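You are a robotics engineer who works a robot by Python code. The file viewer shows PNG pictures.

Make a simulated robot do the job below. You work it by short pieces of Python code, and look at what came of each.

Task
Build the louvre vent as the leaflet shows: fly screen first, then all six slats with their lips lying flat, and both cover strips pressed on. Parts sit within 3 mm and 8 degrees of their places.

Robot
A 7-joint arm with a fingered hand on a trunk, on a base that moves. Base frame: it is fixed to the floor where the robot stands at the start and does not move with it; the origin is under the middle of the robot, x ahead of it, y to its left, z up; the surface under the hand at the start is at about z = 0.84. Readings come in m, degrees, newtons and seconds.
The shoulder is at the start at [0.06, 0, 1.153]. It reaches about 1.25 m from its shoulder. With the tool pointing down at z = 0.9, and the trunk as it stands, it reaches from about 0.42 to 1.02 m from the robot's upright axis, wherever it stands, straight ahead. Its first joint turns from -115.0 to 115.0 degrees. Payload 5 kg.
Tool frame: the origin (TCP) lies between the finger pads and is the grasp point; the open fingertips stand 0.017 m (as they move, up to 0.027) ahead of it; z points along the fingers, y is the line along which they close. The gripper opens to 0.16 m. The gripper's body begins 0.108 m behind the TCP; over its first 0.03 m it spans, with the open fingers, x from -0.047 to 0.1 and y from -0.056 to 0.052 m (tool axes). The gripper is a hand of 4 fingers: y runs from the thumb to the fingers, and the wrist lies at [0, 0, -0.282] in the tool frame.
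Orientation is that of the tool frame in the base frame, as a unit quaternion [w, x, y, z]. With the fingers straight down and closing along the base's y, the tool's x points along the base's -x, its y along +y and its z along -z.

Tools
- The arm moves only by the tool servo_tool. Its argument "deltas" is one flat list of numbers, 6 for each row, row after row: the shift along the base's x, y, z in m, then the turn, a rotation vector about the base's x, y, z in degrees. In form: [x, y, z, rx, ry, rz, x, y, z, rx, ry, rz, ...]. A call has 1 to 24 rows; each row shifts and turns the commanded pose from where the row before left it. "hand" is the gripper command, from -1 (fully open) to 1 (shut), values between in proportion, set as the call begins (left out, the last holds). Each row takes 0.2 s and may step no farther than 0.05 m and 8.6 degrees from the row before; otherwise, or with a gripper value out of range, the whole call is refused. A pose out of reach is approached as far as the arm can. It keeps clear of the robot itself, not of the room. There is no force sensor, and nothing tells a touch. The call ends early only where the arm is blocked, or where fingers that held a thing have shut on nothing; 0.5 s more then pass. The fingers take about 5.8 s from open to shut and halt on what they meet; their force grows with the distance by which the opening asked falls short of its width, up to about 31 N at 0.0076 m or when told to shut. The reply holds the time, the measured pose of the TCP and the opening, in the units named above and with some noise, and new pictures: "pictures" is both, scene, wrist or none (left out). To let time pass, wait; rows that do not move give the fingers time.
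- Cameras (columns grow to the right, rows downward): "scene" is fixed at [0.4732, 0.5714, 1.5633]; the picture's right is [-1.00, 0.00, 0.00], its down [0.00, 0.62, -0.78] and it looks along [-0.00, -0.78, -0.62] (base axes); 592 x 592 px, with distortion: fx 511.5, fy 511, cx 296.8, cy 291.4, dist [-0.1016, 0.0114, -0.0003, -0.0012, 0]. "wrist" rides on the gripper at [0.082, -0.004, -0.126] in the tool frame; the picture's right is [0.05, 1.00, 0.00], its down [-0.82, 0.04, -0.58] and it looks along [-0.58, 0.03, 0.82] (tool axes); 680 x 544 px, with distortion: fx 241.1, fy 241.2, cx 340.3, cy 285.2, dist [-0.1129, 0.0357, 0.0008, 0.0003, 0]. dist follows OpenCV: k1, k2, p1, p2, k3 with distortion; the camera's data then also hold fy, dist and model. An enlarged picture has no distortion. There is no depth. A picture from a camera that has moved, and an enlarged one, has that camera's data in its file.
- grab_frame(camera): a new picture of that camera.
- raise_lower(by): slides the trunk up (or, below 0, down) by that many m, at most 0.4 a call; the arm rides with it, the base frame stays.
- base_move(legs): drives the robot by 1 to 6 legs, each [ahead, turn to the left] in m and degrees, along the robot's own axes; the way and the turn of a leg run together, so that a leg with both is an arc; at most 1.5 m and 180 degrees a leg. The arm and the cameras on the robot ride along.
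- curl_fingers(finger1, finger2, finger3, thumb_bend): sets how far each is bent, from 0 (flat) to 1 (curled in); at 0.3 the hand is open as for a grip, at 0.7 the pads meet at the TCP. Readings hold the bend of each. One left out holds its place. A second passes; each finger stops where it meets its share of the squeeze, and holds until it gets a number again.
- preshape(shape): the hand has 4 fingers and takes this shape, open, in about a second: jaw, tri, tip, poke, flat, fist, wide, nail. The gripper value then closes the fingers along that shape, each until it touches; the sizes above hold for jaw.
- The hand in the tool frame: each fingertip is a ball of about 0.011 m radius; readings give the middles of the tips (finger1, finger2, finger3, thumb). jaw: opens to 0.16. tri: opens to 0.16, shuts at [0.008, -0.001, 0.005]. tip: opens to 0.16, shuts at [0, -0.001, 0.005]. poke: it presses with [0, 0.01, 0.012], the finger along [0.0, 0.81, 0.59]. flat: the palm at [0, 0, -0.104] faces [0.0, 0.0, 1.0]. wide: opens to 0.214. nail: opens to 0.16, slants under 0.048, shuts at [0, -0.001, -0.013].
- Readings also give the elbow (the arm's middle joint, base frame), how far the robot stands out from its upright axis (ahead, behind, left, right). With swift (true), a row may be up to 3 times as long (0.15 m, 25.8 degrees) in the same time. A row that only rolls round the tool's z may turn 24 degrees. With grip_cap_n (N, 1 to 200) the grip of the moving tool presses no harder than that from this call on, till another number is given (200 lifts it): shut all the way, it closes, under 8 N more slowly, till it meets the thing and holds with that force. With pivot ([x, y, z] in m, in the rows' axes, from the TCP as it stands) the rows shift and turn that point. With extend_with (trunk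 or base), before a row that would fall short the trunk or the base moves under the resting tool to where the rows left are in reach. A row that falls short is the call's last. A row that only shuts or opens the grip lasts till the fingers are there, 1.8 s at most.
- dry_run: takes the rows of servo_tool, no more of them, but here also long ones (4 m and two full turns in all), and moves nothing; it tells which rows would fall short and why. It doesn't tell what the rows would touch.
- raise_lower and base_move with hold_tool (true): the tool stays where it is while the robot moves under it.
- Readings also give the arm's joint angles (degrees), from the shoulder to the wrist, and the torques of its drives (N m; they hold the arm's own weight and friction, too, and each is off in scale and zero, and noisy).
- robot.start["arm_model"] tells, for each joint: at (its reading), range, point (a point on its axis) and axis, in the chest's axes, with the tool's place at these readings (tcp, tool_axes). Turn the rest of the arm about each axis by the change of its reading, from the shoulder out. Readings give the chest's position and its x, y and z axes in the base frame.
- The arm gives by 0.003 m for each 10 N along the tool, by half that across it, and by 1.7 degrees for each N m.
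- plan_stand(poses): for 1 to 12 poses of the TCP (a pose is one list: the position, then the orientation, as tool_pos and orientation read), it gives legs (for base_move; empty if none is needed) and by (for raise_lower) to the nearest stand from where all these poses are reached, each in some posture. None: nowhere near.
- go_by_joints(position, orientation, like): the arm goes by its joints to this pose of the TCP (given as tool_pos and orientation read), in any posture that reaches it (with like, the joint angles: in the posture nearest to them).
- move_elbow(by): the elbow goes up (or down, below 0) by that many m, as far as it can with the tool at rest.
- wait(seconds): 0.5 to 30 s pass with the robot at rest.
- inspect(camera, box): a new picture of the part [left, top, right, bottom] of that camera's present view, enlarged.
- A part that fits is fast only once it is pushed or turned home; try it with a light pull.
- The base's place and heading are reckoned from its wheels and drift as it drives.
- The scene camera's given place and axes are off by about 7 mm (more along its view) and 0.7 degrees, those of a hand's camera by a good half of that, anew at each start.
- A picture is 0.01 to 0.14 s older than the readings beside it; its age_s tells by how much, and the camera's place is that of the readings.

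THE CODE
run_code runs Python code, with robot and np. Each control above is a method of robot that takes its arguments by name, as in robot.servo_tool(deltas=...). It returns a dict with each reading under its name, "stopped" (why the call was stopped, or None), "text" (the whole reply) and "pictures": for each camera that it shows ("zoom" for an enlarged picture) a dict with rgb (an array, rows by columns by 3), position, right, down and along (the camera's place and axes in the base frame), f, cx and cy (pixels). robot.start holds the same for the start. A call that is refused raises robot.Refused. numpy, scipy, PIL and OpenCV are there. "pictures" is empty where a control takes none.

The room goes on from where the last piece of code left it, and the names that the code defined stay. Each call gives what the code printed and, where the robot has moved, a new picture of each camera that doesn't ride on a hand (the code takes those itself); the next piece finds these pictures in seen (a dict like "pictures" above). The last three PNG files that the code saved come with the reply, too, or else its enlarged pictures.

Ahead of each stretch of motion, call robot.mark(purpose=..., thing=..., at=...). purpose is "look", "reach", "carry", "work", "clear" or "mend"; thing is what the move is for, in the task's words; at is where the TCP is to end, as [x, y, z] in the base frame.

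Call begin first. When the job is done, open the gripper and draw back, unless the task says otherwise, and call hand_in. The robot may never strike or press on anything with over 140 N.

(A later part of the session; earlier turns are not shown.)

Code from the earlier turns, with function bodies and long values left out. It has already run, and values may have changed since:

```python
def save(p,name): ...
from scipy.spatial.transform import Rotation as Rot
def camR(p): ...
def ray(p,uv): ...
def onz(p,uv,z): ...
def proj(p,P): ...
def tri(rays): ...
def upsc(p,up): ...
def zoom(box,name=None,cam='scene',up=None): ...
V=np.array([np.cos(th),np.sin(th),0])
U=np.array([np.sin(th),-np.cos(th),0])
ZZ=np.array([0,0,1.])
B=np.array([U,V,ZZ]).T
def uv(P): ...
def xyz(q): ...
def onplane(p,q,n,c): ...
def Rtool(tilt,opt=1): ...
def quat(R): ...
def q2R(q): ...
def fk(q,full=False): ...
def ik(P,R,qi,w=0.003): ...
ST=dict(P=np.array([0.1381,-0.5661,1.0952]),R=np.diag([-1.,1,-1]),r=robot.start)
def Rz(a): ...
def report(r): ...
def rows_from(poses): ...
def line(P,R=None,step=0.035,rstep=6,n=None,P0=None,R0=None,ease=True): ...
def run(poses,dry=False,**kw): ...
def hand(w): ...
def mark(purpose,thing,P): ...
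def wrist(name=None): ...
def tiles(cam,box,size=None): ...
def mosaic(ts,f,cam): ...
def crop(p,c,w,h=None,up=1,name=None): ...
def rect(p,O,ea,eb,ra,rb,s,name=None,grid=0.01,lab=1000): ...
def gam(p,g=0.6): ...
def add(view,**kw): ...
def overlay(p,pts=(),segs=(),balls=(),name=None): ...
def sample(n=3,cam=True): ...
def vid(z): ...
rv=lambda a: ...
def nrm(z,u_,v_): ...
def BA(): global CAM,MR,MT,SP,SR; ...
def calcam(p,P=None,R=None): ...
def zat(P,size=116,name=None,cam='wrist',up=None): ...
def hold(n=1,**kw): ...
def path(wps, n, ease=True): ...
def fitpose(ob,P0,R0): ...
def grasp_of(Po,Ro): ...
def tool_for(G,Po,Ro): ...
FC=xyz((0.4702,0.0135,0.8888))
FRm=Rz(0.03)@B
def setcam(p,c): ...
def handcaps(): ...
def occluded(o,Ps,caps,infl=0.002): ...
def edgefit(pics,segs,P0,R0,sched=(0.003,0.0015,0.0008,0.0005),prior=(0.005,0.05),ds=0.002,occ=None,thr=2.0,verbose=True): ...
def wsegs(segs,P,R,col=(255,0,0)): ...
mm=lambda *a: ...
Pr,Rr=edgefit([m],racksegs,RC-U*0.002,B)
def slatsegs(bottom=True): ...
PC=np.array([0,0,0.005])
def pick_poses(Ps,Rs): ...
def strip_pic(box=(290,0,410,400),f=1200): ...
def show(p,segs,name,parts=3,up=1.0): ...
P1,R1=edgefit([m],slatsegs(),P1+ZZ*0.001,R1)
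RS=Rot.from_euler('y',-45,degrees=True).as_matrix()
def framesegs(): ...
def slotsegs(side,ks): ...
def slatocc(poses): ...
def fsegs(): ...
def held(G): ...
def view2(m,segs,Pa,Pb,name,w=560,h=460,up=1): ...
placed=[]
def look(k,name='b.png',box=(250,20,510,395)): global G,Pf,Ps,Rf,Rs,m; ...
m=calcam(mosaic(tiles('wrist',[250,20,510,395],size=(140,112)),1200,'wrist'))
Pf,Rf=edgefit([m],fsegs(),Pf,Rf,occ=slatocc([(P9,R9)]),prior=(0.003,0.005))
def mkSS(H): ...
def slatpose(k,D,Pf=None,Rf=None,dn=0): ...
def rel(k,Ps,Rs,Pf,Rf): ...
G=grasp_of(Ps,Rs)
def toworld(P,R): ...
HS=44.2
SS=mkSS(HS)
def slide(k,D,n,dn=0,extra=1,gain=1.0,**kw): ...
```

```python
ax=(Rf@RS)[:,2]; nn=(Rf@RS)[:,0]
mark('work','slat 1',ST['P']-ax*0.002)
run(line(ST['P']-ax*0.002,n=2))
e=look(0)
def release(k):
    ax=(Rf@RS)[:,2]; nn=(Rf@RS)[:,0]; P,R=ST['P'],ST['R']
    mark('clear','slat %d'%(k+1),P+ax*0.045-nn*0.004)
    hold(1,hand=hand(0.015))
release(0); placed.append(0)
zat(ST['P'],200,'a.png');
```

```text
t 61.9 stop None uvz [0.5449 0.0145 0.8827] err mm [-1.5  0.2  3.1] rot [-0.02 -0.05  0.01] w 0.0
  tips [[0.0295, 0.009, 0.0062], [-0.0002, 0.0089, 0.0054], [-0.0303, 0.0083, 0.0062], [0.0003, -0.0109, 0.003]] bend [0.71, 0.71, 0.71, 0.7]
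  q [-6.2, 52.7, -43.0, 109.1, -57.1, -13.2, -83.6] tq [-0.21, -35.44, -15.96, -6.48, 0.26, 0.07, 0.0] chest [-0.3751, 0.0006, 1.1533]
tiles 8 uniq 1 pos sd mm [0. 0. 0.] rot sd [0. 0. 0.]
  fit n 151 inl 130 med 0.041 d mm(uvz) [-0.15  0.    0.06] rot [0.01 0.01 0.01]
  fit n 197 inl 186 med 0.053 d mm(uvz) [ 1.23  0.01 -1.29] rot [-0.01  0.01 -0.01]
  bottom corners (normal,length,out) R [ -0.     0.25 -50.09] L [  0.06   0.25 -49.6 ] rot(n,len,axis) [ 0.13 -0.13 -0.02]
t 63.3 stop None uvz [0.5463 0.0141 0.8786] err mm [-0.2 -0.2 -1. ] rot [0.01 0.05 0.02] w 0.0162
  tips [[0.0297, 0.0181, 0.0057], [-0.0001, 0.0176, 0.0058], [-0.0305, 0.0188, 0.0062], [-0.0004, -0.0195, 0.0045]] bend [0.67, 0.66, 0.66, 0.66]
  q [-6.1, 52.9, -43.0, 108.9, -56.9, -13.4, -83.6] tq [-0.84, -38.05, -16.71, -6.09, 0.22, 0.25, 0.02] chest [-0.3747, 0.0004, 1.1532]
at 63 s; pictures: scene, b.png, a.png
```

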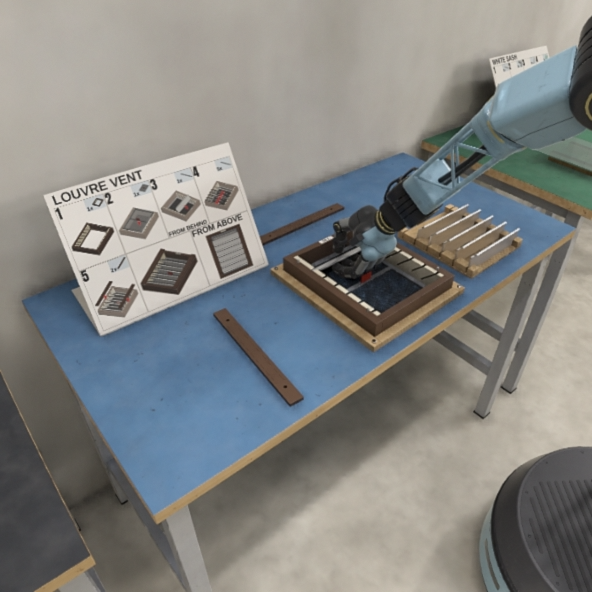

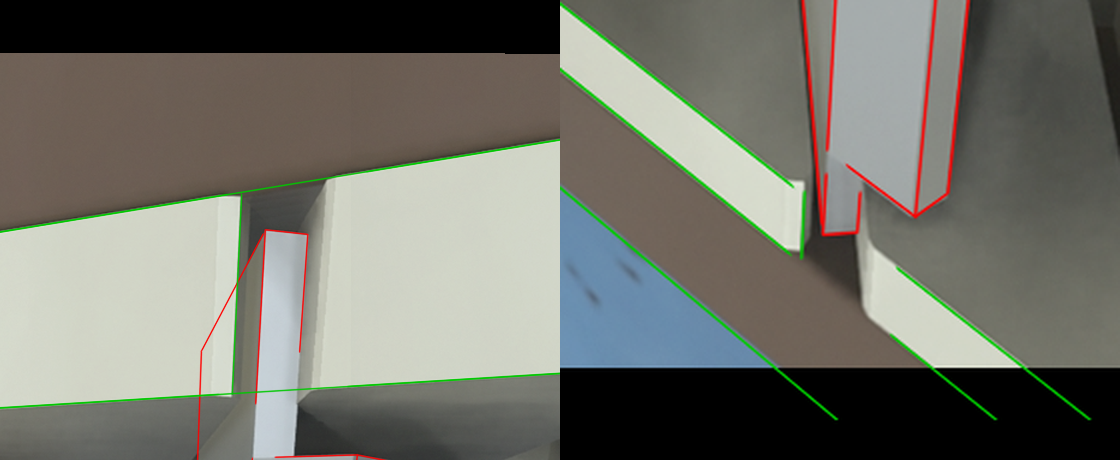

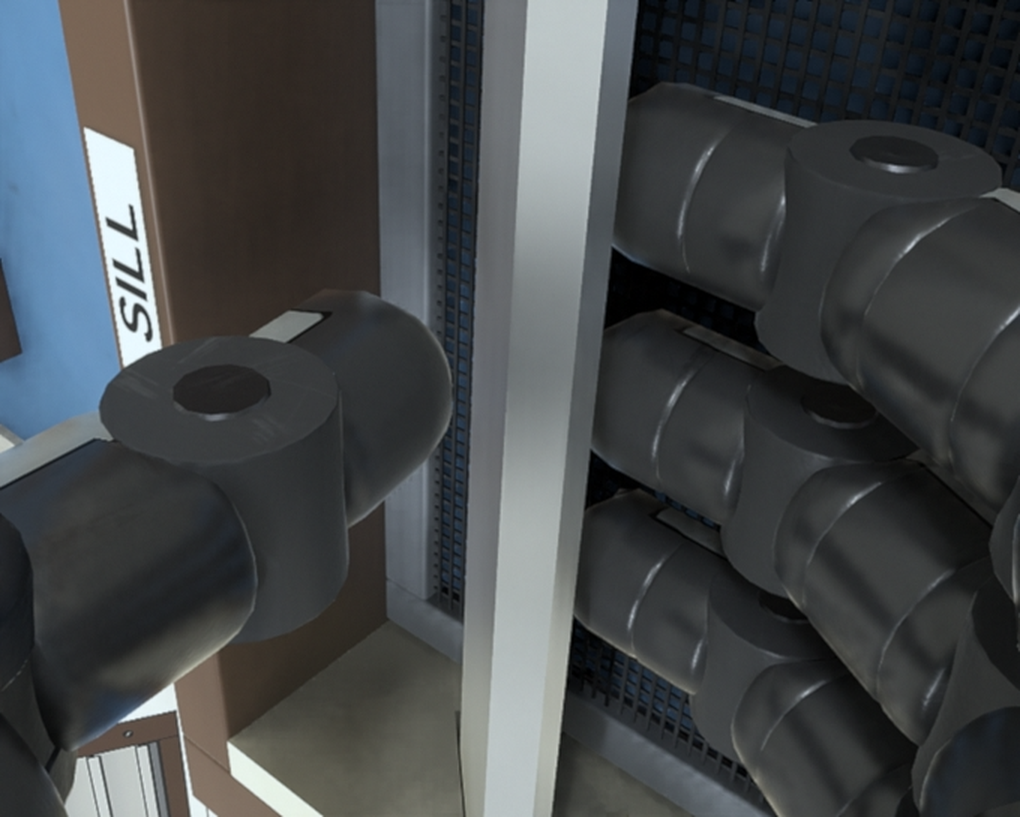

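```python
def rackpose(k): return Pr+Rr@mm(100-40*k,0,0),Rr
def to_rack(k,out=0.04):
    ax=(Rf@RS)[:,2]; nn=(Rf@RS)[:,0]; P,R=ST['P'],ST['R']
    A=pick_poses(*rackpose(k)); T=(A[0][0]+ZZ*0.008,A[0][1])
    run([(P+ax*a-nn*b,R) for a,b in [(0.003,0.002),(0.008,0.0033),(0.016,0.0033),(0.028,0.0033),(out,0.0033)]])
    mark('reach','slat %d'%(k+1),A[-1][0])
    P=ST['P']; mid=(P*0.3+T[0]*0.7); mid[2]=0.955
    Rm=rv(0.8*Rot.from_matrix(T[1]@R.T).as_rotvec())@R
    ps=path([(P+ax*0.02-V*0.02,R),(mid,Rm),T],17)
    run(ps+[T])
def look_rack(k,name='a.png'):
    global m,P1,R1
    m=strip_pic((290,0,410,380)); P,R=rackpose(k)
    P1,R1=edgefit([m],slatsegs(False),P,R,prior=(0.003,0.02))
    show(m,wsegs(slatsegs(False),P1,R1),name,parts=2,up=0.6)
def check_slats(ks,name='b.png'):
    z=calcam(mosaic(tiles('scene',[280,215,460,340]),2900,'scene'))
    sg=[]
    for k in ks: sg+=wsegs([s for s in slatsegs(False) if abs(s[0][1])<0.096 and abs(s[1][1])<0.096],*slatpose(k,0.04985))
    _=overlay(z,segs=sg,name=name); return z
to_rack(1); look_rack(1); z=check_slats([0])
```

```text
t 64.8 stop None uvz [0.5151 0.0147 0.9059] err mm [-0.8  0.3  0.2] rot [ 0.04 -0.07  0.15] w 0.016
  tips [[0.0297, 0.0181, 0.0057], [0.0003, 0.018, 0.0061], [-0.0305, 0.0188, 0.0062], [-0.0004, -0.0195, 0.0045]] bend [0.67, 0.66, 0.66, 0.66]
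  q [-9.7, 49.1, -45.1, 113.5, -56.6, -13.0, -84.4] tq [-0.54, -34.86, -16.16, -5.83, 0.18, 0.12, -0.04] chest [-0.3747, 0.0003, 1.1532]
t 68.8 stop None uvz [ 0.4933 -0.3073  0.9252] err mm [-0.9 -1.7 -0.7] rot [-0.05 -0.1   0.31] w 0.016
  tips [[0.0297, 0.0181, 0.0057], [0.0003, 0.018, 0.0061], [-0.0305, 0.0188, 0.0062], [-0.0004, -0.0195, 0.0045]] bend [0.67, 0.66, 0.66, 0.66]
  q [20.3, 55.7, -55.2, 93.0, -132.1, -63.7, -39.7] tq [-1.08, -39.93, -19.7, -6.27, -0.08, -0.02, -0.05] chest [-0.3751, 0.0009, 1.1518]
tiles 5 uniq 1 pos sd mm [0. 0. 0.] rot sd [0. 0. 0.]
  fit n 97 inl 93 med 0.044 d mm(uvz) [-0.03  0.62  2.94] rot [-1.59 -0.65 -0.12]
tiles 4 uniq 1 pos sd mm [0. 0. 0.] rot sd [0. 0. 0.]
at 69 s; pictures: scene, a.png, b.png
```

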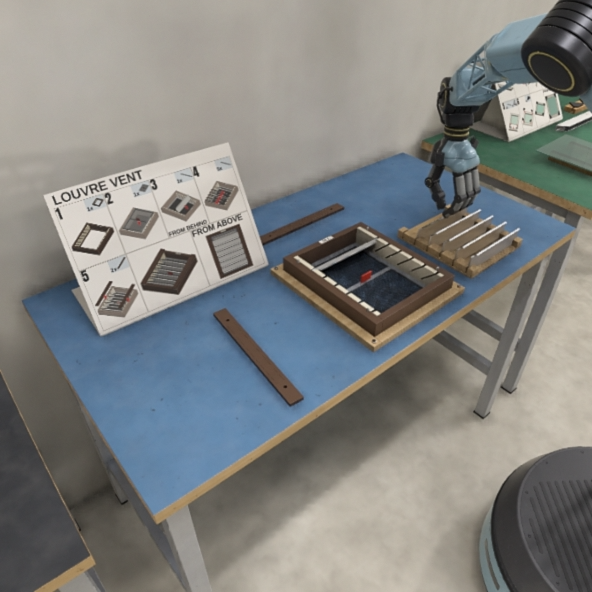

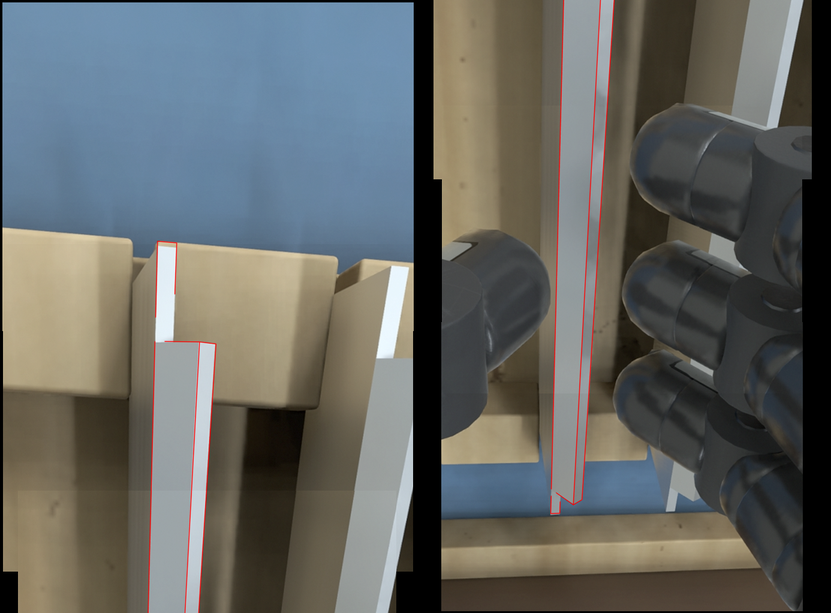

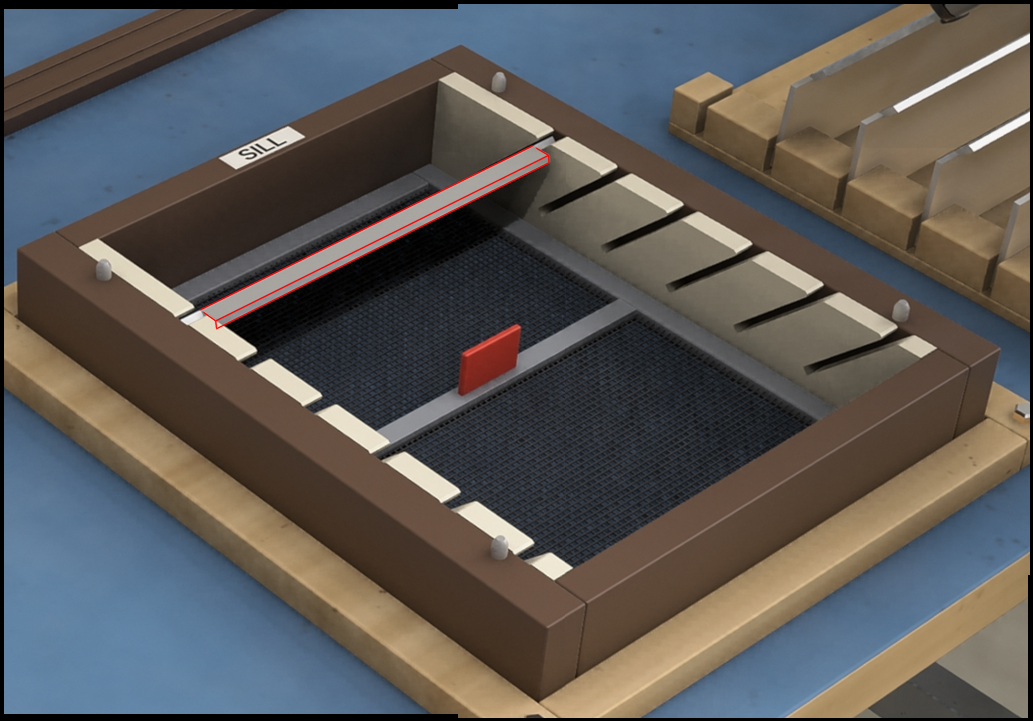

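```python
def look_rack(k,name='a.png',P=None):
    global m,P1,R1
    m=strip_pic((290,0,410,380)); P0,R=rackpose(k)
    P1,R1=edgefit([m],slatsegs(False),P0 if P is None else P,R,prior=(0.002,0.001))
    show(m,wsegs(slatsegs(False),P1,R1),name,parts=2,up=0.6)
def pick_poses(Ps,Rs):
    yaw=np.degrees(np.arctan2(Rs[:,0]@V,Rs[:,0]@U)); R=Rz(yaw)@Rtool(-5)
    return [(Ps+U*du+ZZ*h-R@PC,R) for du,h in [(-0.0035,0.022),(-0.003,0.005),(0.0013,-0.007),(0.0,-0.0088)]]
def pick(k):
    global P1,R1,G,m
    P0=rackpose(k)[0]; Pm=(P0+P1)/2; assert np.linalg.norm(P0-P1)<0.004
    A=pick_poses(Pm,Rr)
    run(line(*A[1],n=4)+line(*A[2],P0=A[1][0],R0=A[1][1],n=3,ease=False))
    look_rack(k); assert np.linalg.norm(Pm-P1)<0.004
    run([A[2]]*2+line(*A[3],n=3)+[A[3]],hand=1.0)
    m=strip_pic((290,0,410,380)); P1,R1=edgefit([m],SS,Pm,Rr,prior=(0.003,0.01),sched=(0.002,0.001,0.0006,0.0004))
    G=grasp_of(P1,R1); print('slat in tool',G[0],Rot.from_matrix(B.T@R1).as_rotvec(degrees=True))
    show(m,wsegs(SS,P1,R1),'a.png',parts=2,up=0.6)
G1=G
look_rack(1); pick(1)
```

```text
tiles 5 uniq 1 pos sd mm [0. 0. 0.] rot sd [0. 0. 0.]
  fit n 94 inl 87 med 0.04 d mm(uvz) [-0.07  0.54  2.22] rot [-1.1  -1.3  -0.15]
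t 70.6 stop None uvz [ 0.4992 -0.3056  0.8917] err mm [ 0.1 -0.3  1.7] rot [-0.09 -0.21  0.31] w 0.016
  tips [[0.0297, 0.0181, 0.0057], [0.0003, 0.018, 0.0061], [-0.0305, 0.0188, 0.0062], [-0.0004, -0.0195, 0.0045]] bend [0.67, 0.66, 0.66, 0.66]
  q [21.3, 58.2, -53.5, 92.4, -130.2, -61.7, -40.2] tq [-0.32, -39.33, -18.56, -6.11, -0.15, -0.01, -0.09] chest [-0.375, 0.001, 1.1518]
tiles 5 uniq 1 pos sd mm [0. 0. 0.] rot sd [0. 0. 0.]
  fit n 94 inl 94 med 0.035 d mm(uvz) [-0.71 -0.28 -0.56] rot [-0.35 -0.46 -0.21]
t 72.8 stop None uvz [ 0.4985 -0.3048  0.8897] err mm [0.8 0.5 1.5] rot [-0.13 -0.32  0.31] w 0.0
  tips [[0.0299, 0.0092, 0.0064], [-0.0001, 0.0073, 0.0057], [-0.03, 0.0081, 0.0067], [0.0001, -0.0108, 0.0042]] bend [0.71, 0.71, 0.71, 0.71]
  q [21.3, 58.2, -53.4, 92.7, -130.0, -61.4, -40.4] tq [0.18, -38.69, -18.94, -5.14, -0.27, -0.1, 0.06] chest [-0.375, 0.0011, 1.1518]
tiles 5 uniq 1 pos sd mm [0. 0. 0.] rot sd [0. 0. 0.]
  fit n 151 inl 136 med 0.021 d mm(uvz) [ 0.49 -0.68 -1.82] rot [-0.01 -1.76 -0.33]
slat in tool [ 0.0007  0.0001 -0.002 ] [ 0.0398 -1.5642 -0.4665]
at 73 s; pictures: scene, a.png
```

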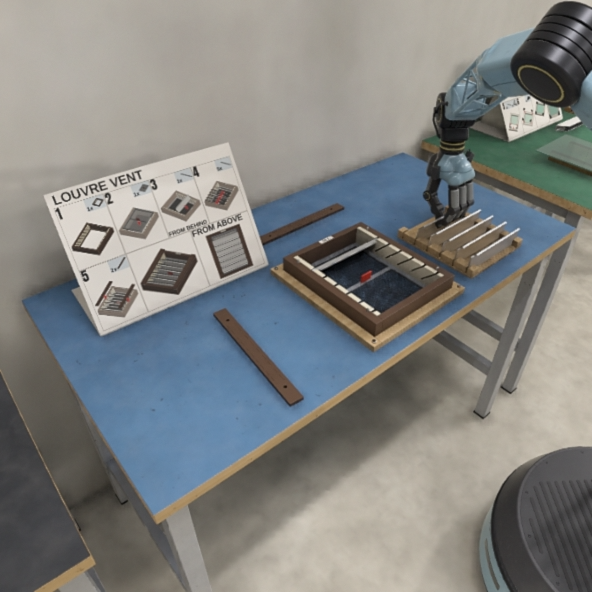

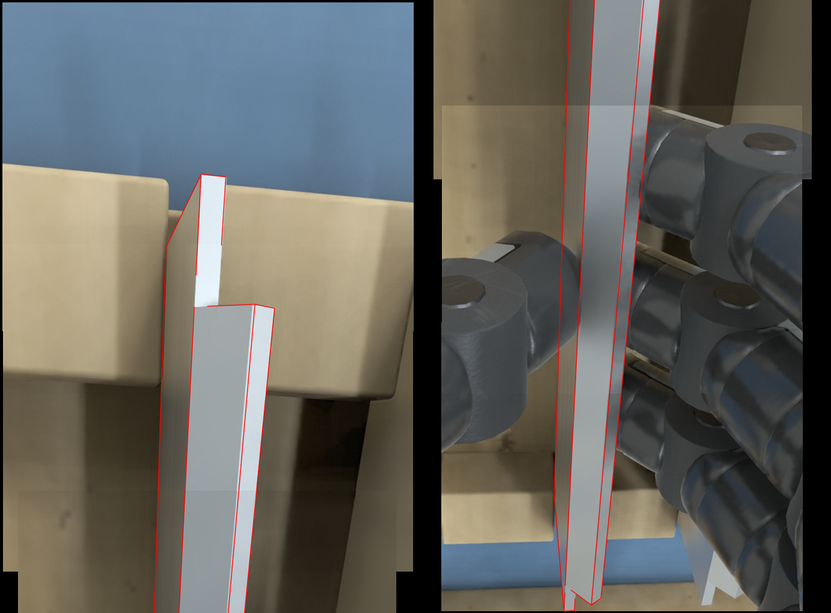

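```python
PF0=FC+xyz(mm(0.0,0.8,0.2)); RF0=rv(xyz(np.radians([-0.05,0.15,-0.22])))@FRm
def carry(k,Dend=0.04,D0=-0.010):
    global Pf,Rf
    Pf,Rf=PF0,RF0
    T=tool_for(G,*slatpose(k,-0.028,Pf,Rf)); T2=tool_for(G,*slatpose(k,D0,Pf,Rf))
    mark('carry','slat %d'%(k+1),tool_for(G,*slatpose(k,Dend,Pf,Rf))[0])
    P0,R0=ST['P'],ST['R']
    ps=path([(P0+ZZ*0.024,R0),(P0+ZZ*0.066+V*0.03,R0),T],20)+line(*T2,P0=T[0],R0=T[1],n=3)+[T2]
    r=robot.dry_run(deltas=[float(x) for x in rows_from(ps).ravel()]); assert 'every row is in reach' in r['text'],r['text']
    run(ps)
carry(1); e=look(1)
```

```text
t 78.2 stop None uvz [0.4628 0.0152 0.926 ] err mm [-0.1  0.2  0.1] rot [-0.1   0.06 -0.05] w 0.0
  tips [[0.0299, 0.0092, 0.0064], [-0.0001, 0.0073, 0.0057], [-0.03, 0.0081, 0.0067], [0.0001, -0.0108, 0.0042]] bend [0.71, 0.71, 0.71, 0.71]
  q [-18.5, 47.4, -51.6, 120.3, -56.8, -14.4, -81.7] tq [-1.21, -32.7, -17.69, -5.81, 0.36, 0.3, -0.07] chest [-0.3752, 0.0007, 1.1538]
tiles 8 uniq 1 pos sd mm [0. 0. 0.] rot sd [0. 0. 0.]
  fit n 160 inl 141 med 0.021 d mm(uvz) [ 0.13 -0.09 -0.13] rot [0.29 0.19 0.02]
  fit n 246 inl 224 med 0.063 d mm(uvz) [ 0.46 -0.14  0.17] rot [0.06 0.08 0.19]
  bottom corners (normal,length,out) R [-1.12  0.15  9.98] L [-0.04  0.15 10.12] rot(n,len,axis) [ 0.04  0.11 -0.29]
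at 78 s; pictures: scene, b.png
```

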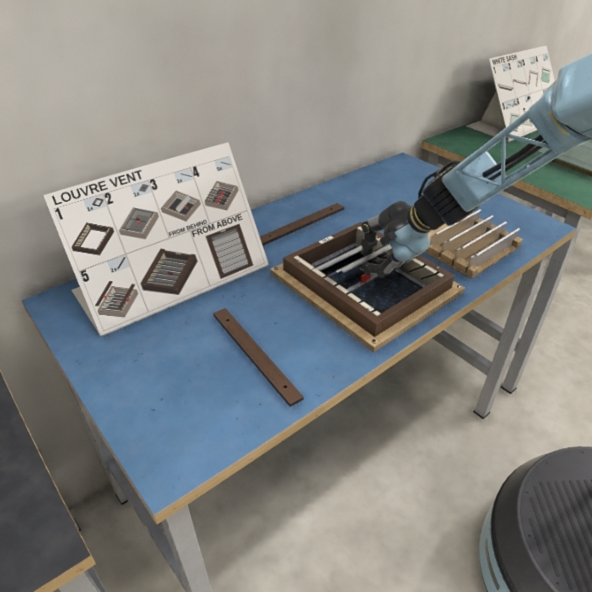

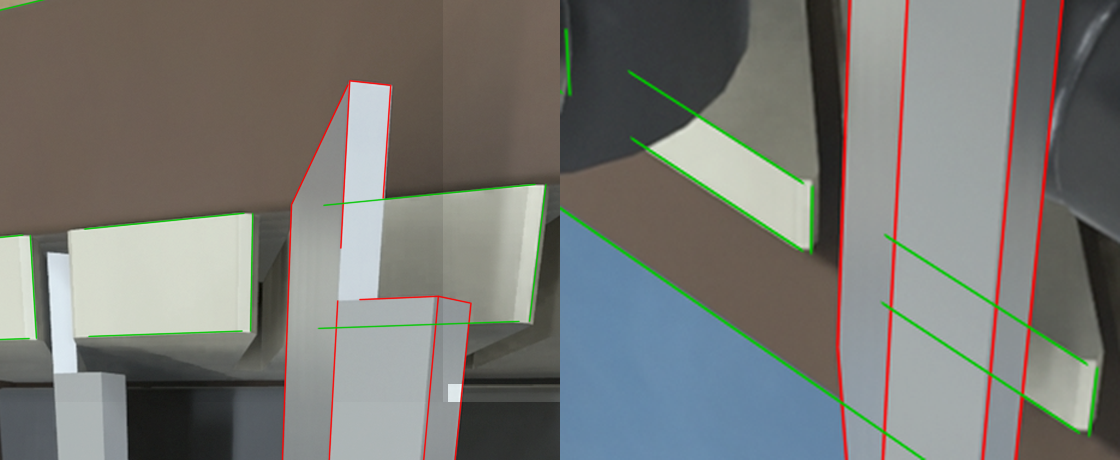

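```python
def good(e,tn=1.0,tl=0.75): return all(abs(x[0])<tn and abs(x[1])<tl for x in e)
slide(1,-0.0025,3,gain=0.8,extra=1); e=look(1)
if good(e):
    slide(1,0.022,7,gain=0.6,extra=0); e=look(1)
zat(FC,170,'a.png',cam='scene');
```

```text
t 79.4 stop None uvz [0.4687 0.0143 0.92  ] err mm [ 0.2 -0.6 -0.8] rot [0.25 0.21 0.09] w 0.0
  tips [[0.0299, 0.0092, 0.0064], [-0.0001, 0.0073, 0.0057], [-0.03, 0.0081, 0.0067], [0.0001, -0.0108, 0.0042]] bend [0.71, 0.71, 0.71, 0.71]
  q [-17.8, 48.3, -51.6, 119.6, -56.6, -15.3, -82.0] tq [-0.59, -33.94, -18.6, -6.06, 0.43, 0.3, -0.08] chest [-0.3751, 0.0007, 1.1538]
tiles 8 uniq 1 pos sd mm [0. 0. 0.] rot sd [0. 0. 0.]
  fit n 160 inl 140 med 0.025 d mm(uvz) [-0.01  0.    0.02] rot [-0.01  0.01 -0.01]
  fit n 246 inl 226 med 0.062 d mm(uvz) [-0.31  0.05  0.03] rot [-0.17 -0.12 -0.34]
  bottom corners (normal,length,out) R [0.16 0.14 1.58] L [-0.09  0.13  2.9 ] rot(n,len,axis) [0.35 0.15 0.07]
t 81.1 stop None uvz [0.486  0.0141 0.9042] err mm [ 0.5 -0.8  0.7] rot [ 0.05 -0.08  0.09] w 0.0
  tips [[0.0299, 0.0092, 0.0064], [-0.0001, 0.0073, 0.0057], [-0.03, 0.0081, 0.0067], [0.0001, -0.0108, 0.0042]] bend [0.71, 0.71, 0.71, 0.71]
  q [-16.1, 51.2, -50.8, 117.3, -55.7, -16.0, -81.6] tq [-1.14, -34.61, -18.16, -5.51, 0.49, 0.33, 0.01] chest [-0.3749, 0.0006, 1.1538]
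tiles 8 uniq 1 pos sd mm [0. 0. 0.] rot sd [0. 0. 0.]
  fit n 162 inl 142 med 0.028 d mm(uvz) [-0.01 -0.01  0.01] rot [0.03 0.01 0.01]
  fit n 216 inl 208 med 0.056 d mm(uvz) [-0.42  0.33  0.15] rot [-0.01  0.07  0.11]
  bottom corners (normal,length,out) R [  0.12  -0.34 -22.56] L [  0.38  -0.34 -22.17] rot(n,len,axis) [ 0.1   0.01 -0.07]
at 81 s; pictures: scene, b.png, a.png
```

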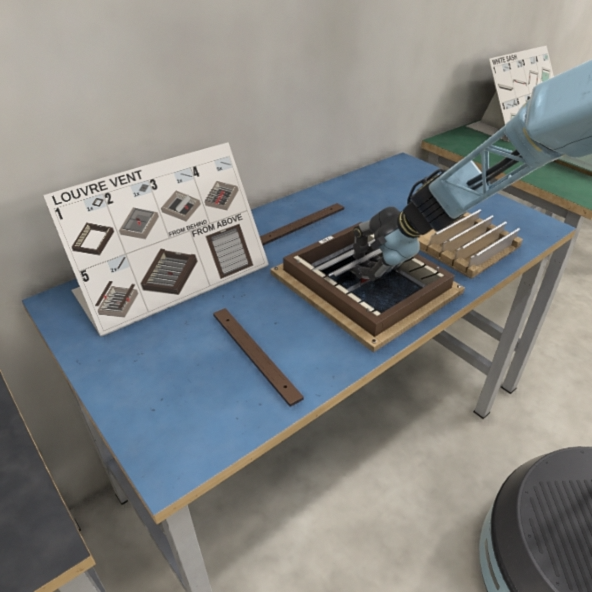

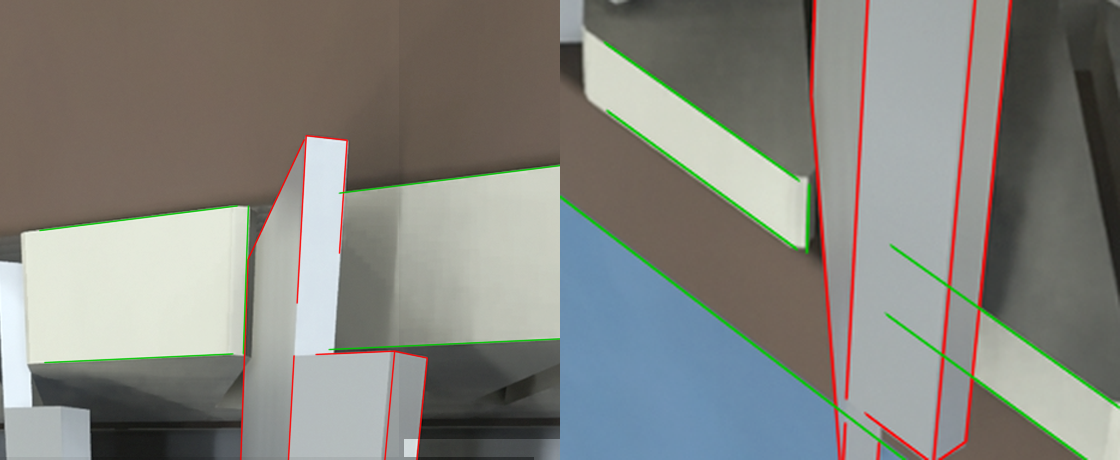

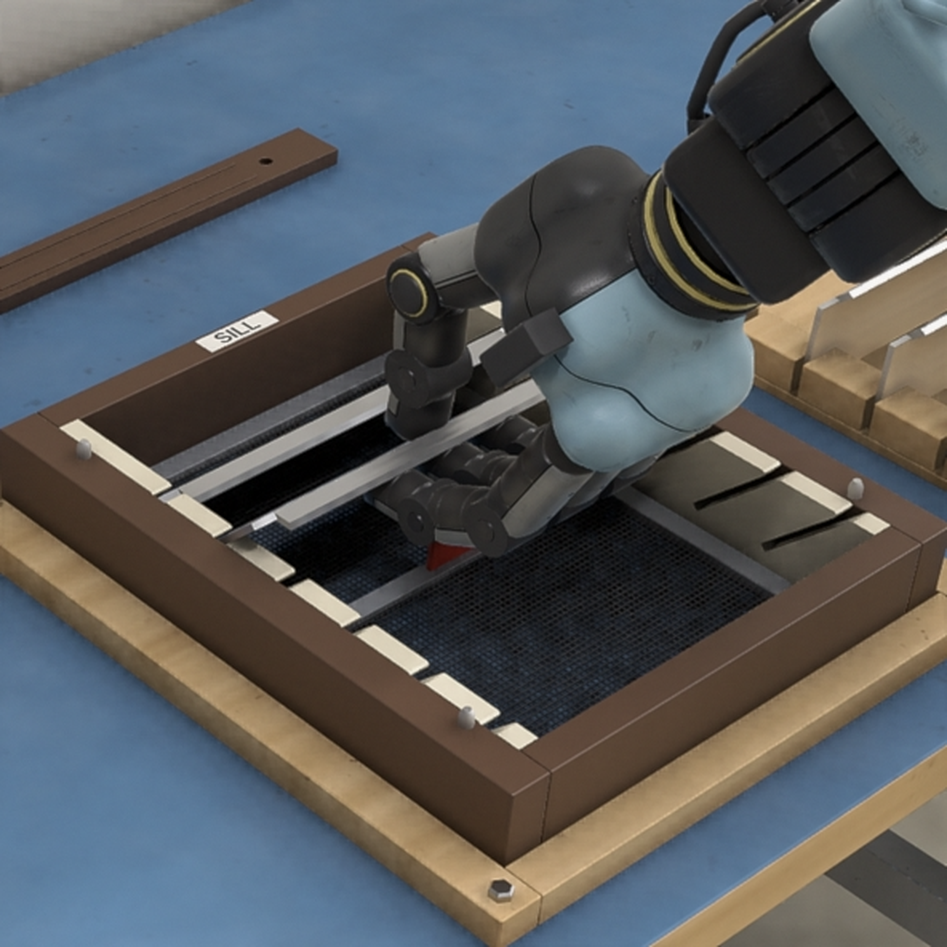

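```python
def release(k):
    ax=(Rf@RS)[:,2]; nn=(Rf@RS)[:,0]; P,R=ST['P'],ST['R']
    mark('clear','slat %d'%(k+1),P+ax*0.028-nn*0.0035)
    hold(1,hand=hand(0.016))
    run([(P+ax*a-nn*b,R) for a,b in [(0.002,0.002),(0.006,0.0035),(0.013,0.0035),(0.021,0.0035),(0.028,0.0035)]])
release(1); placed.append(1)
z=check_slats([0,1]); wrist('a.png');
```

```text
t 82.4 stop None uvz [0.486  0.0141 0.9041] err mm [ 0.4 -0.7  0.6] rot [ 0.05 -0.08  0.09] w 0.0171
  tips [[0.0299, 0.0191, 0.0058], [-0.0001, 0.0186, 0.0061], [-0.0301, 0.0183, 0.0063], [0.0001, -0.0205, 0.0041]] bend [0.66, 0.66, 0.66, 0.66]
  q [-16.2, 51.3, -50.9, 117.2, -55.7, -16.1, -81.6] tq [-0.44, -34.72, -17.42, -5.03, 0.24, 0.39, -0.02] chest [-0.3751, 0.0007, 1.1538]
t 83.9 stop None uvz [0.4636 0.0138 0.9198] err mm [ 0.2 -1.2 -1.1] rot [ 0.05 -0.08  0.09] w 0.0171
  tips [[0.0299, 0.0191, 0.0058], [-0.0001, 0.0186, 0.0061], [-0.0301, 0.0183, 0.0063], [0.0001, -0.0205, 0.0041]] bend [0.66, 0.66, 0.66, 0.66]
  q [-18.9, 48.6, -52.3, 120.2, -55.7, -15.4, -82.2] tq [-1.74, -32.77, -16.82, -5.25, 0.26, 0.49, 0.02] chest [-0.375, 0.0006, 1.1538]
tiles 4 uniq 1 pos sd mm [0. 0. 0.] rot sd [0. 0. 0.]
at 84 s; pictures: scene, b.png, a.png
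```

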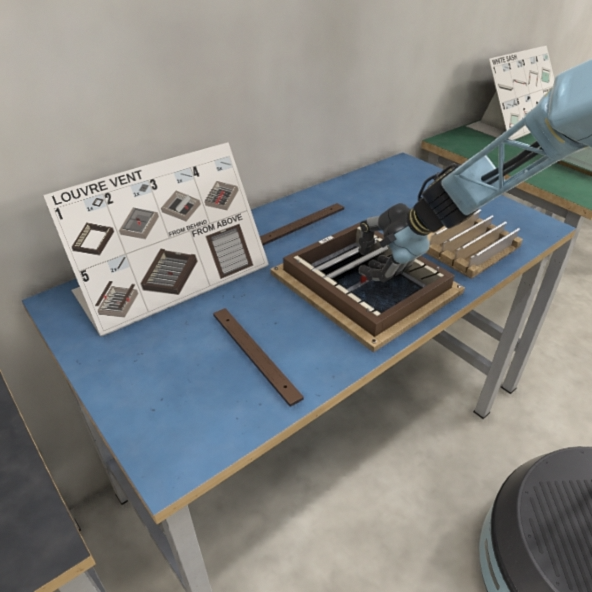

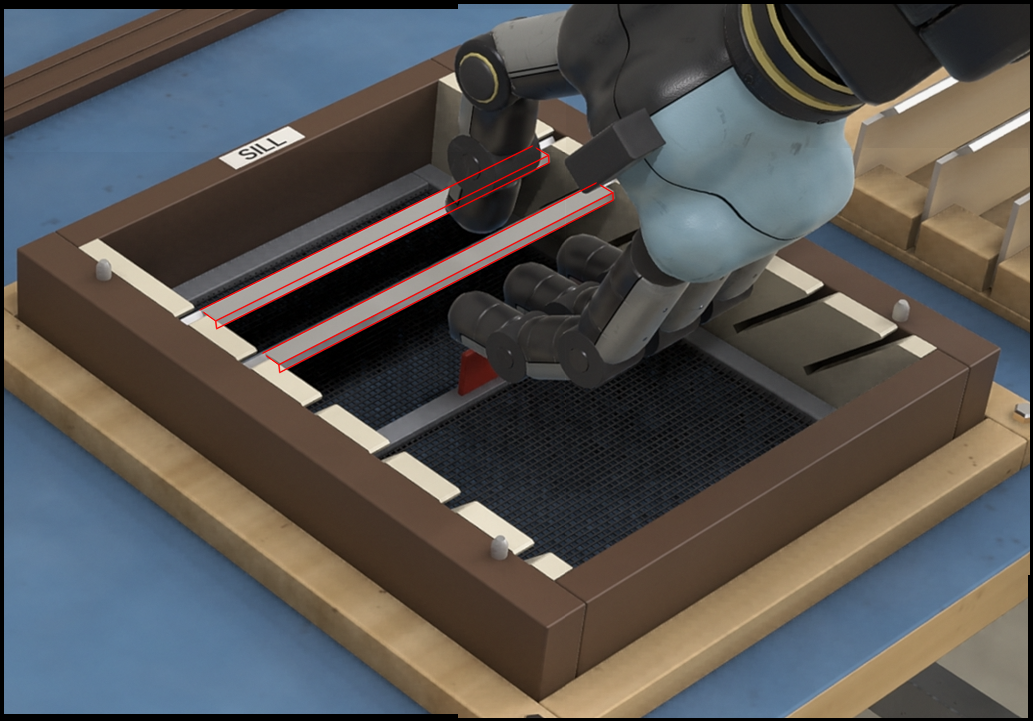

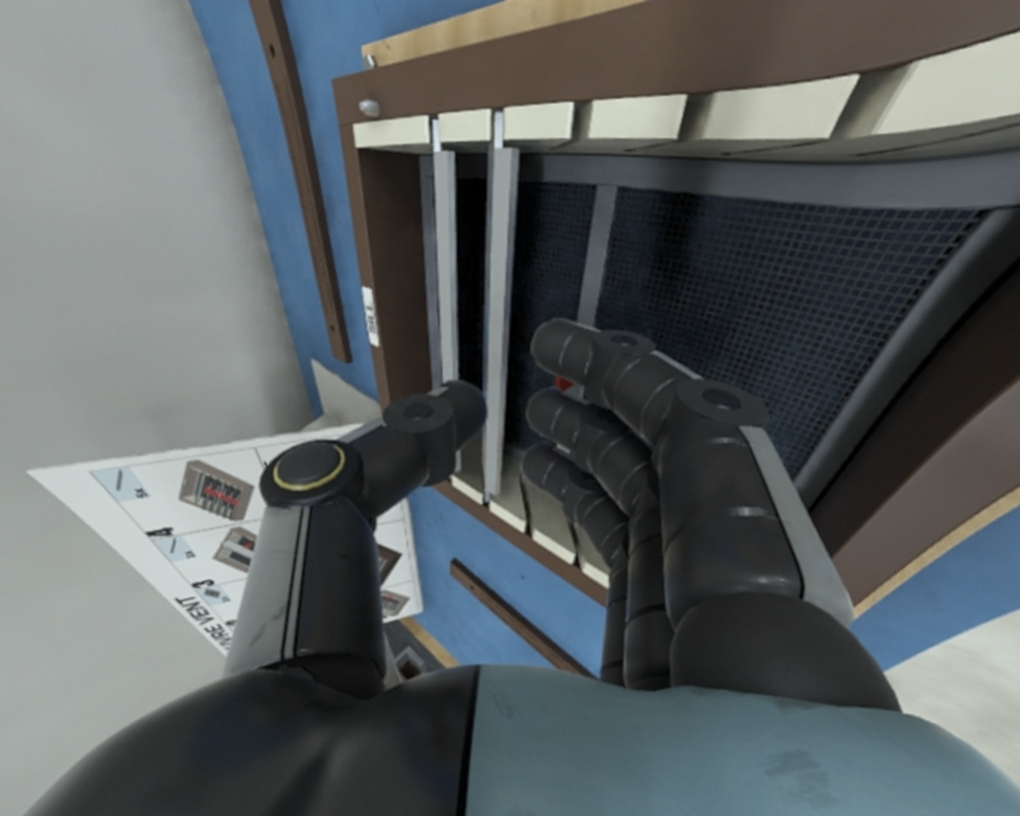

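```python
def pick_poses(Ps,Rs):
    yaw=np.degrees(np.arctan2(Rs[:,0]@V,Rs[:,0]@U)); R=Rz(yaw-0.1)@Rtool(-5)
    o=np.clip(np.mean([t[1] for t in ST['r']['fingertips'][:3]])-0.018,-0.001,0.002)
    return [(Ps+U*du+ZZ*h-R@PC,R) for du,h in [(-0.0035+o,0.022),(-0.003+o,0.005),(0.0013+o,-0.0075),(0.0,-0.0092)]]
def to_rack(k):
    ax=(Rf@RS)[:,2]; P,R=ST['P'],ST['R']
    A=pick_poses(*rackpose(k)); T=(A[0][0]+ZZ*0.008,A[0][1])
    mark('reach','slat %d'%(k+1),A[-1][0])
    mid=(P*0.3+T[0]*0.7); mid[2]=0.955; w1=P-V*0.02; w1[2]=max(P[2]+0.01,0.945)
    Rm=rv(0.8*Rot.from_matrix(T[1]@R.T).as_rotvec())@R
    ps=path([(w1,R),(mid,Rm),T],17)
    run(ps+[T])
def pick(k,dh=0):
    global P1,R1,G,m
    P0=rackpose(k)[0]; Pm=(P0+P1)/2; Pm[2]=P0[2]; assert np.linalg.norm(P0-P1)<0.004
    A=pick_poses(Pm+ZZ*dh,Rr)
    run(line(*A[1],n=4)+line(*A[2],P0=A[1][0],R0=A[1][1],n=3,ease=False))
    look_rack(k); assert np.linalg.norm(Pm-P1)<0.004
    run([A[2]]*2+line(*A[3],n=3)+[A[3]],hand=1.0)
    m=strip_pic((290,0,410,380)); P1,R1=edgefit([m],SS,Pm,Rr,prior=(0.003,0.01),sched=(0.002,0.001,0.0006,0.0004))
    G=grasp_of(P1,R1); print('slat in tool',G[0],Rot.from_matrix(B.T@R1).as_rotvec(degrees=True))
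    show(m,wsegs(SS,P1,R1),'a.png',parts=2,up=0.6)
to_rack(2); look_rack(2)
```

```text
t 88.1 stop None uvz [ 0.4552 -0.3039  0.9241] err mm [ 0.3  1.6 -2. ] rot [-0.11 -0.21  0.04] w 0.0171
  tips [[0.0299, 0.0191, 0.0058], [-0.0001, 0.0186, 0.0061], [-0.0301, 0.0183, 0.0063], [0.0001, -0.0205, 0.0041]] bend [0.66, 0.66, 0.66, 0.66]
  q [17.5, 53.4, -56.5, 99.8, -131.4, -60.8, -42.2] tq [-0.64, -37.64, -19.63, -6.56, -0.09, 0.0, 0.17] chest [-0.375, 0.0005, 1.1541]
tiles 5 uniq 1 pos sd mm [0. 0. 0.] rot sd [0. 0. 0.]
  fit n 102 inl 102 med 0.049 d mm(uvz) [-0.4  -0.87  1.4 ] rot [-0.43 -0.47 -0.07]
at 88 s; pictures: scene, a.png
```

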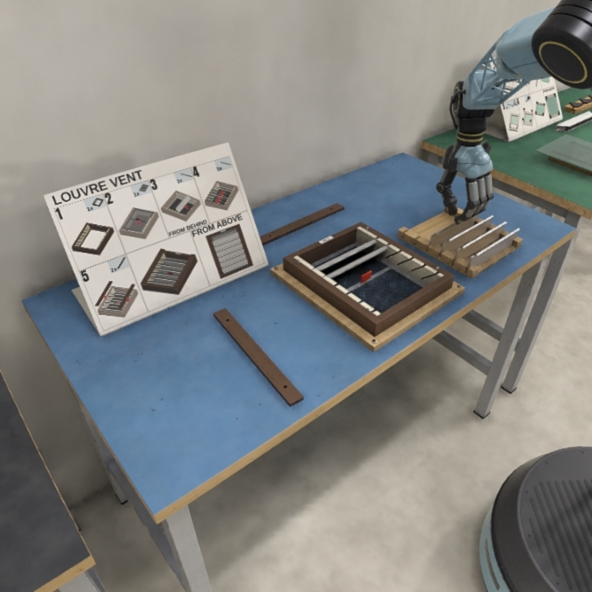

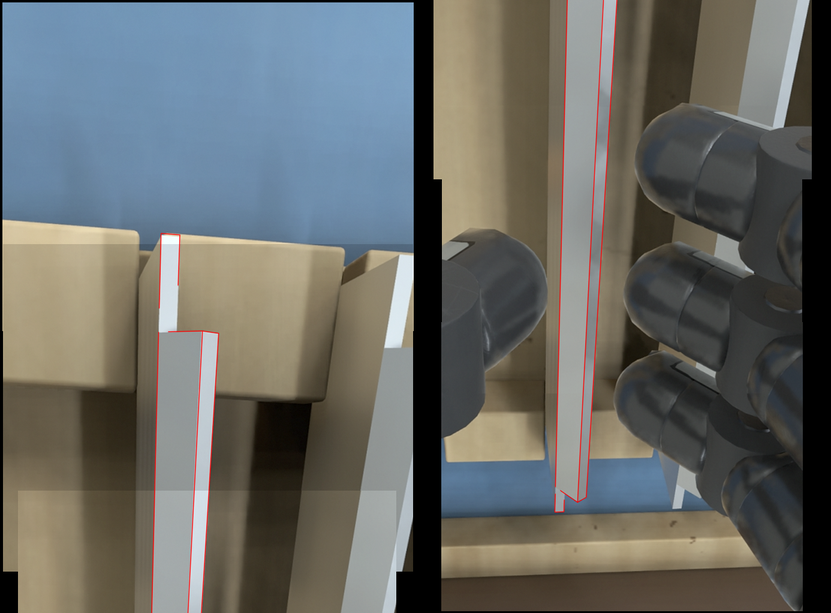

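```python
pick(2)
assert -0.008<G[0][2]<-0.0015
carry(2); e=look(2)
```

```text
t 89.7 stop None uvz [ 0.46   -0.3055  0.8896] err mm [0.5 0.5 1. ] rot [-0.11 -0.21  0.04] w 0.0171
  tips [[0.0299, 0.0191, 0.0058], [-0.0001, 0.0186, 0.0061], [-0.0301, 0.0183, 0.0063], [0.0001, -0.0205, 0.0041]] bend [0.66, 0.66, 0.66, 0.66]
  q [18.9, 56.1, -54.4, 99.2, -129.2, -58.8, -43.1] tq [-0.47, -37.41, -18.77, -5.3, -0.21, -0.3, 0.09] chest [-0.375, 0.0004, 1.1542]
tiles 5 uniq 1 pos sd mm [0. 0. 0.] rot sd [0. 0. 0.]
  fit n 90 inl 89 med 0.035 d mm(uvz) [-0.5  -0.95 -0.58] rot [-0.    0.   -0.09]
t 92.2 stop None uvz [ 0.4594 -0.3076  0.8883] err mm [ 1.8 -1.7  1.4] rot [ 0.01  0.11 -0.11] w 0.0001
  tips [[0.0297, 0.0079, 0.0056], [0.0, 0.0089, 0.0059], [-0.0298, 0.0093, 0.0051], [0.0003, -0.0119, 0.0026]] bend [0.71, 0.71, 0.71, 0.7]
  q [19.1, 56.2, -54.3, 99.3, -129.2, -59.0, -43.0] tq [-0.61, -36.97, -17.63, -5.06, -0.15, -0.08, 0.04] chest [-0.3752, 0.0005, 1.1542]
tiles 5 uniq 1 pos sd mm [0. 0. 0.] rot sd [0. 0. 0.]
  fit n 152 inl 132 med 0.022 d mm(uvz) [ 0.37 -0.32 -1.08] rot [ 0.11 -1.7   0.3 ]
slat in tool [ 0.0003  0.0003 -0.0031] [ 0.1521 -1.501   0.1626]
t 97.8 stop None uvz [0.427  0.0154 0.9256] err mm [0.2 0.7 0.4] rot [-0.03  0.3   0.03] w 0.0001
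  tips [[0.0297, 0.0079, 0.0056], [0.0, 0.0089, 0.0059], [-0.0298, 0.0093, 0.0051], [0.0003, -0.0119, 0.0026]] bend [0.71, 0.71, 0.71, 0.7]
  q [-22.3, 46.2, -53.0, 124.7, -50.3, -14.9, -86.5] tq [0.18, -31.68, -16.24, -5.41, 0.24, 0.26, 0.02] chest [-0.375, 0.0007, 1.1536]
tiles 8 uniq 1 pos sd mm [0. 0. 0.] rot sd [0. 0. 0.]
  fit n 161 inl 143 med 0.019 d mm(uvz) [ 0.07 -0.05 -0.2 ] rot [-0.23 -0.95  0.47]
  fit n 197 inl 186 med 0.06 d mm(uvz) [ 0.04 -0.71  0.24] rot [-0.06 -0.14 -0.02]
  bottom corners (normal,length,out) R [1.36 0.79 9.26] L [-0.4   0.78 10.12] rot(n,len,axis) [ 0.23 -0.82  0.47]
at 98 s; pictures: scene, a.png, b.png
```

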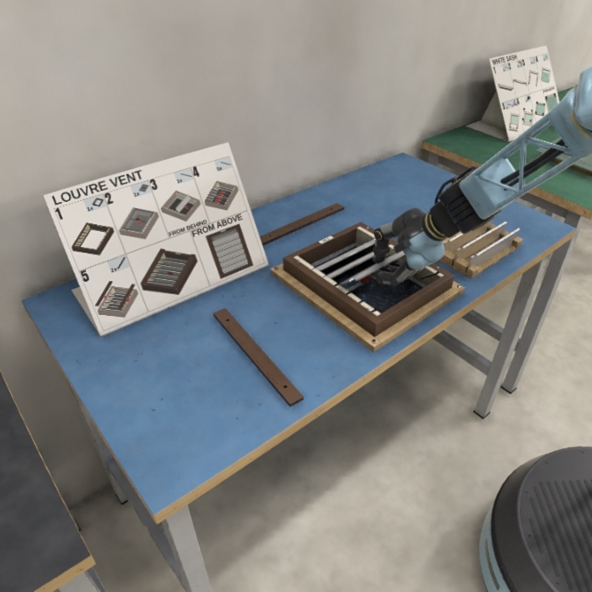

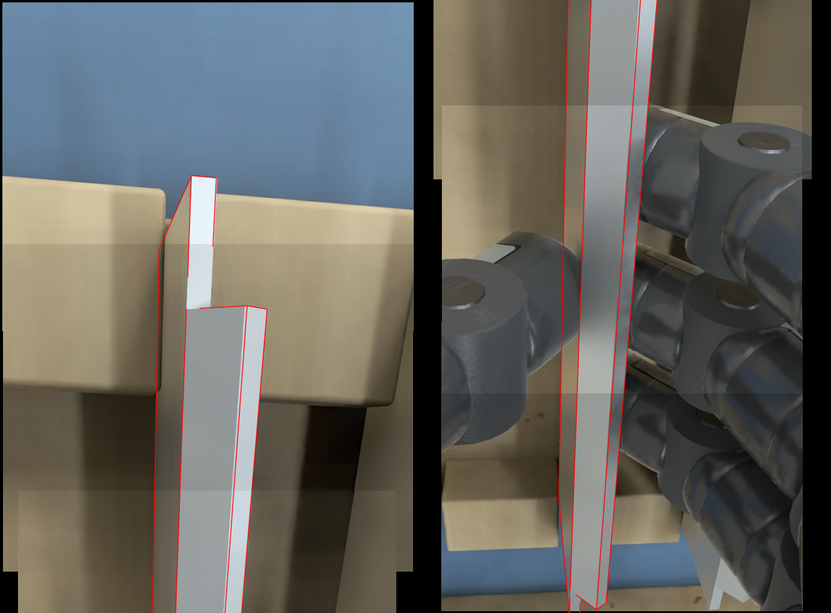

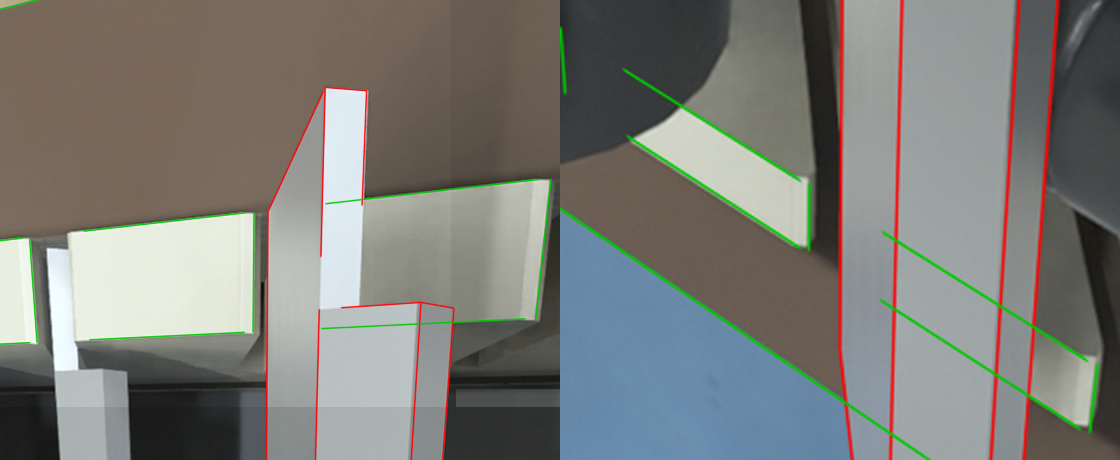

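```python
def insert(k,D,n=7):
    global e
    slide(k,-0.0025,3,gain=0.8,extra=1); e=look(k)
    if not good(e): print('NOT GOOD'); return False
    slide(k,D,n,gain=0.6,extra=0); e=look(k)
    return good(e,0.9,1.1) and all(abs(x[2]+D*1000)<2.5 for x in e)
if insert(2,0.030):
    release(2); placed.append(2); z=check_slats(placed,'a.png')
```

```text
t 98.8 stop None uvz [0.4326 0.0133 0.9203] err mm [ 0.7 -0.9  0.1] rot [ 0.26 -0.04 -0.12] w 0.0001
  tips [[0.0297, 0.0079, 0.0056], [0.0, 0.0089, 0.0059], [-0.0298, 0.0093, 0.0051], [0.0003, -0.0119, 0.0026]] bend [0.71, 0.71, 0.71, 0.7]
  q [-20.8, 46.3, -51.8, 123.9, -50.8, -14.6, -85.8] tq [-0.87, -30.94, -16.43, -5.79, 0.35, 0.19, -0.01] chest [-0.375, 0.0006, 1.1536]
tiles 8 uniq 1 pos sd mm [0. 0. 0.] rot sd [0. 0. 0.]
  fit n 162 inl 143 med 0.022 d mm(uvz) [-0.01 -0.01 -0.  ] rot [ 0.   -0.01  0.  ]
  fit n 197 inl 189 med 0.059 d mm(uvz) [-0.24  0.49 -0.04] rot [-0.15  0.21  0.15]
  bottom corners (normal,length,out) R [ 0.05 -0.32  2.25] L [ 0.48 -0.32  2.44] rot(n,len,axis) [ 0.05 -0.38 -0.12]
t 100.6 stop None uvz [0.4544 0.014  0.8971] err mm [-0.3 -0.4 -0.1] rot [ 0.18 -0.26 -0.04] w 0.0001
  tips [[0.0297, 0.0079, 0.0056], [0.0, 0.0089, 0.0059], [-0.0298, 0.0093, 0.0051], [0.0003, -0.0119, 0.0026]] bend [0.71, 0.71, 0.71, 0.7]
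  q [-18.1, 50.0, -50.5, 120.9, -50.2, -16.2, -85.3] tq [-0.21, -33.36, -17.4, -5.14, 0.43, 0.05, -0.02] chest [-0.3752, 0.0008, 1.1536]
tiles 8 uniq 1 pos sd mm [0. 0. 0.] rot sd [0. 0. 0.]
  fit n 163 inl 143 med 0.034 d mm(uvz) [ 0.07 -0.03  0.04] rot [0.16 0.01 0.07]
  fit n 192 inl 190 med 0.052 d mm(uvz) [ 0.14  0.16 -0.14] rot [-0.07  0.15 -0.01]
  bottom corners (normal,length,out) R [ -0.05  -0.17 -30.28] L [  0.53  -0.17 -29.38] rot(n,len,axis) [ 0.24 -0.29 -0.15]
t 101.9 stop None uvz [0.4544 0.0141 0.8972] err mm [-0.3 -0.3 -0. ] rot [ 0.18 -0.26 -0.04] w 0.0176
  tips [[0.0305, 0.0191, 0.0062], [0.0002, 0.0175, 0.0062], [-0.0297, 0.0169, 0.006], [0.0, -0.0209, 0.0042]] bend [0.66, 0.66, 0.66, 0.65]
  q [-18.2, 50.1, -50.6, 120.9, -50.1, -16.2, -85.3] tq [-0.32, -33.65, -17.13, -4.39, 0.31, 0.35, -0.03] chest [-0.3751, 0.0007, 1.1536]
t 103.3 stop None uvz [0.4329 0.014  0.9146] err mm [ 0.4 -0.5 -0.1] rot [ 0.18 -0.26 -0.04] w 0.0162
  tips [[0.0305, 0.0191, 0.0062], [0.0002, 0.0175, 0.0062], [-0.0297, 0.0169, 0.006], [0.0, -0.0209, 0.0042]] bend [0.66, 0.66, 0.66, 0.66]
  q [-21.0, 47.4, -52.1, 123.8, -50.1, -15.4, -85.8] tq [0.5, -31.15, -15.69, -5.04, 0.2, 0.16, 0.06] chest [-0.3751, 0.0007, 1.1536]
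tiles 4 uniq 1 pos sd mm [0. 0. 0.] rot sd [0. 0. 0.]
at 103 s; pictures: scene, b.png, a.png
```

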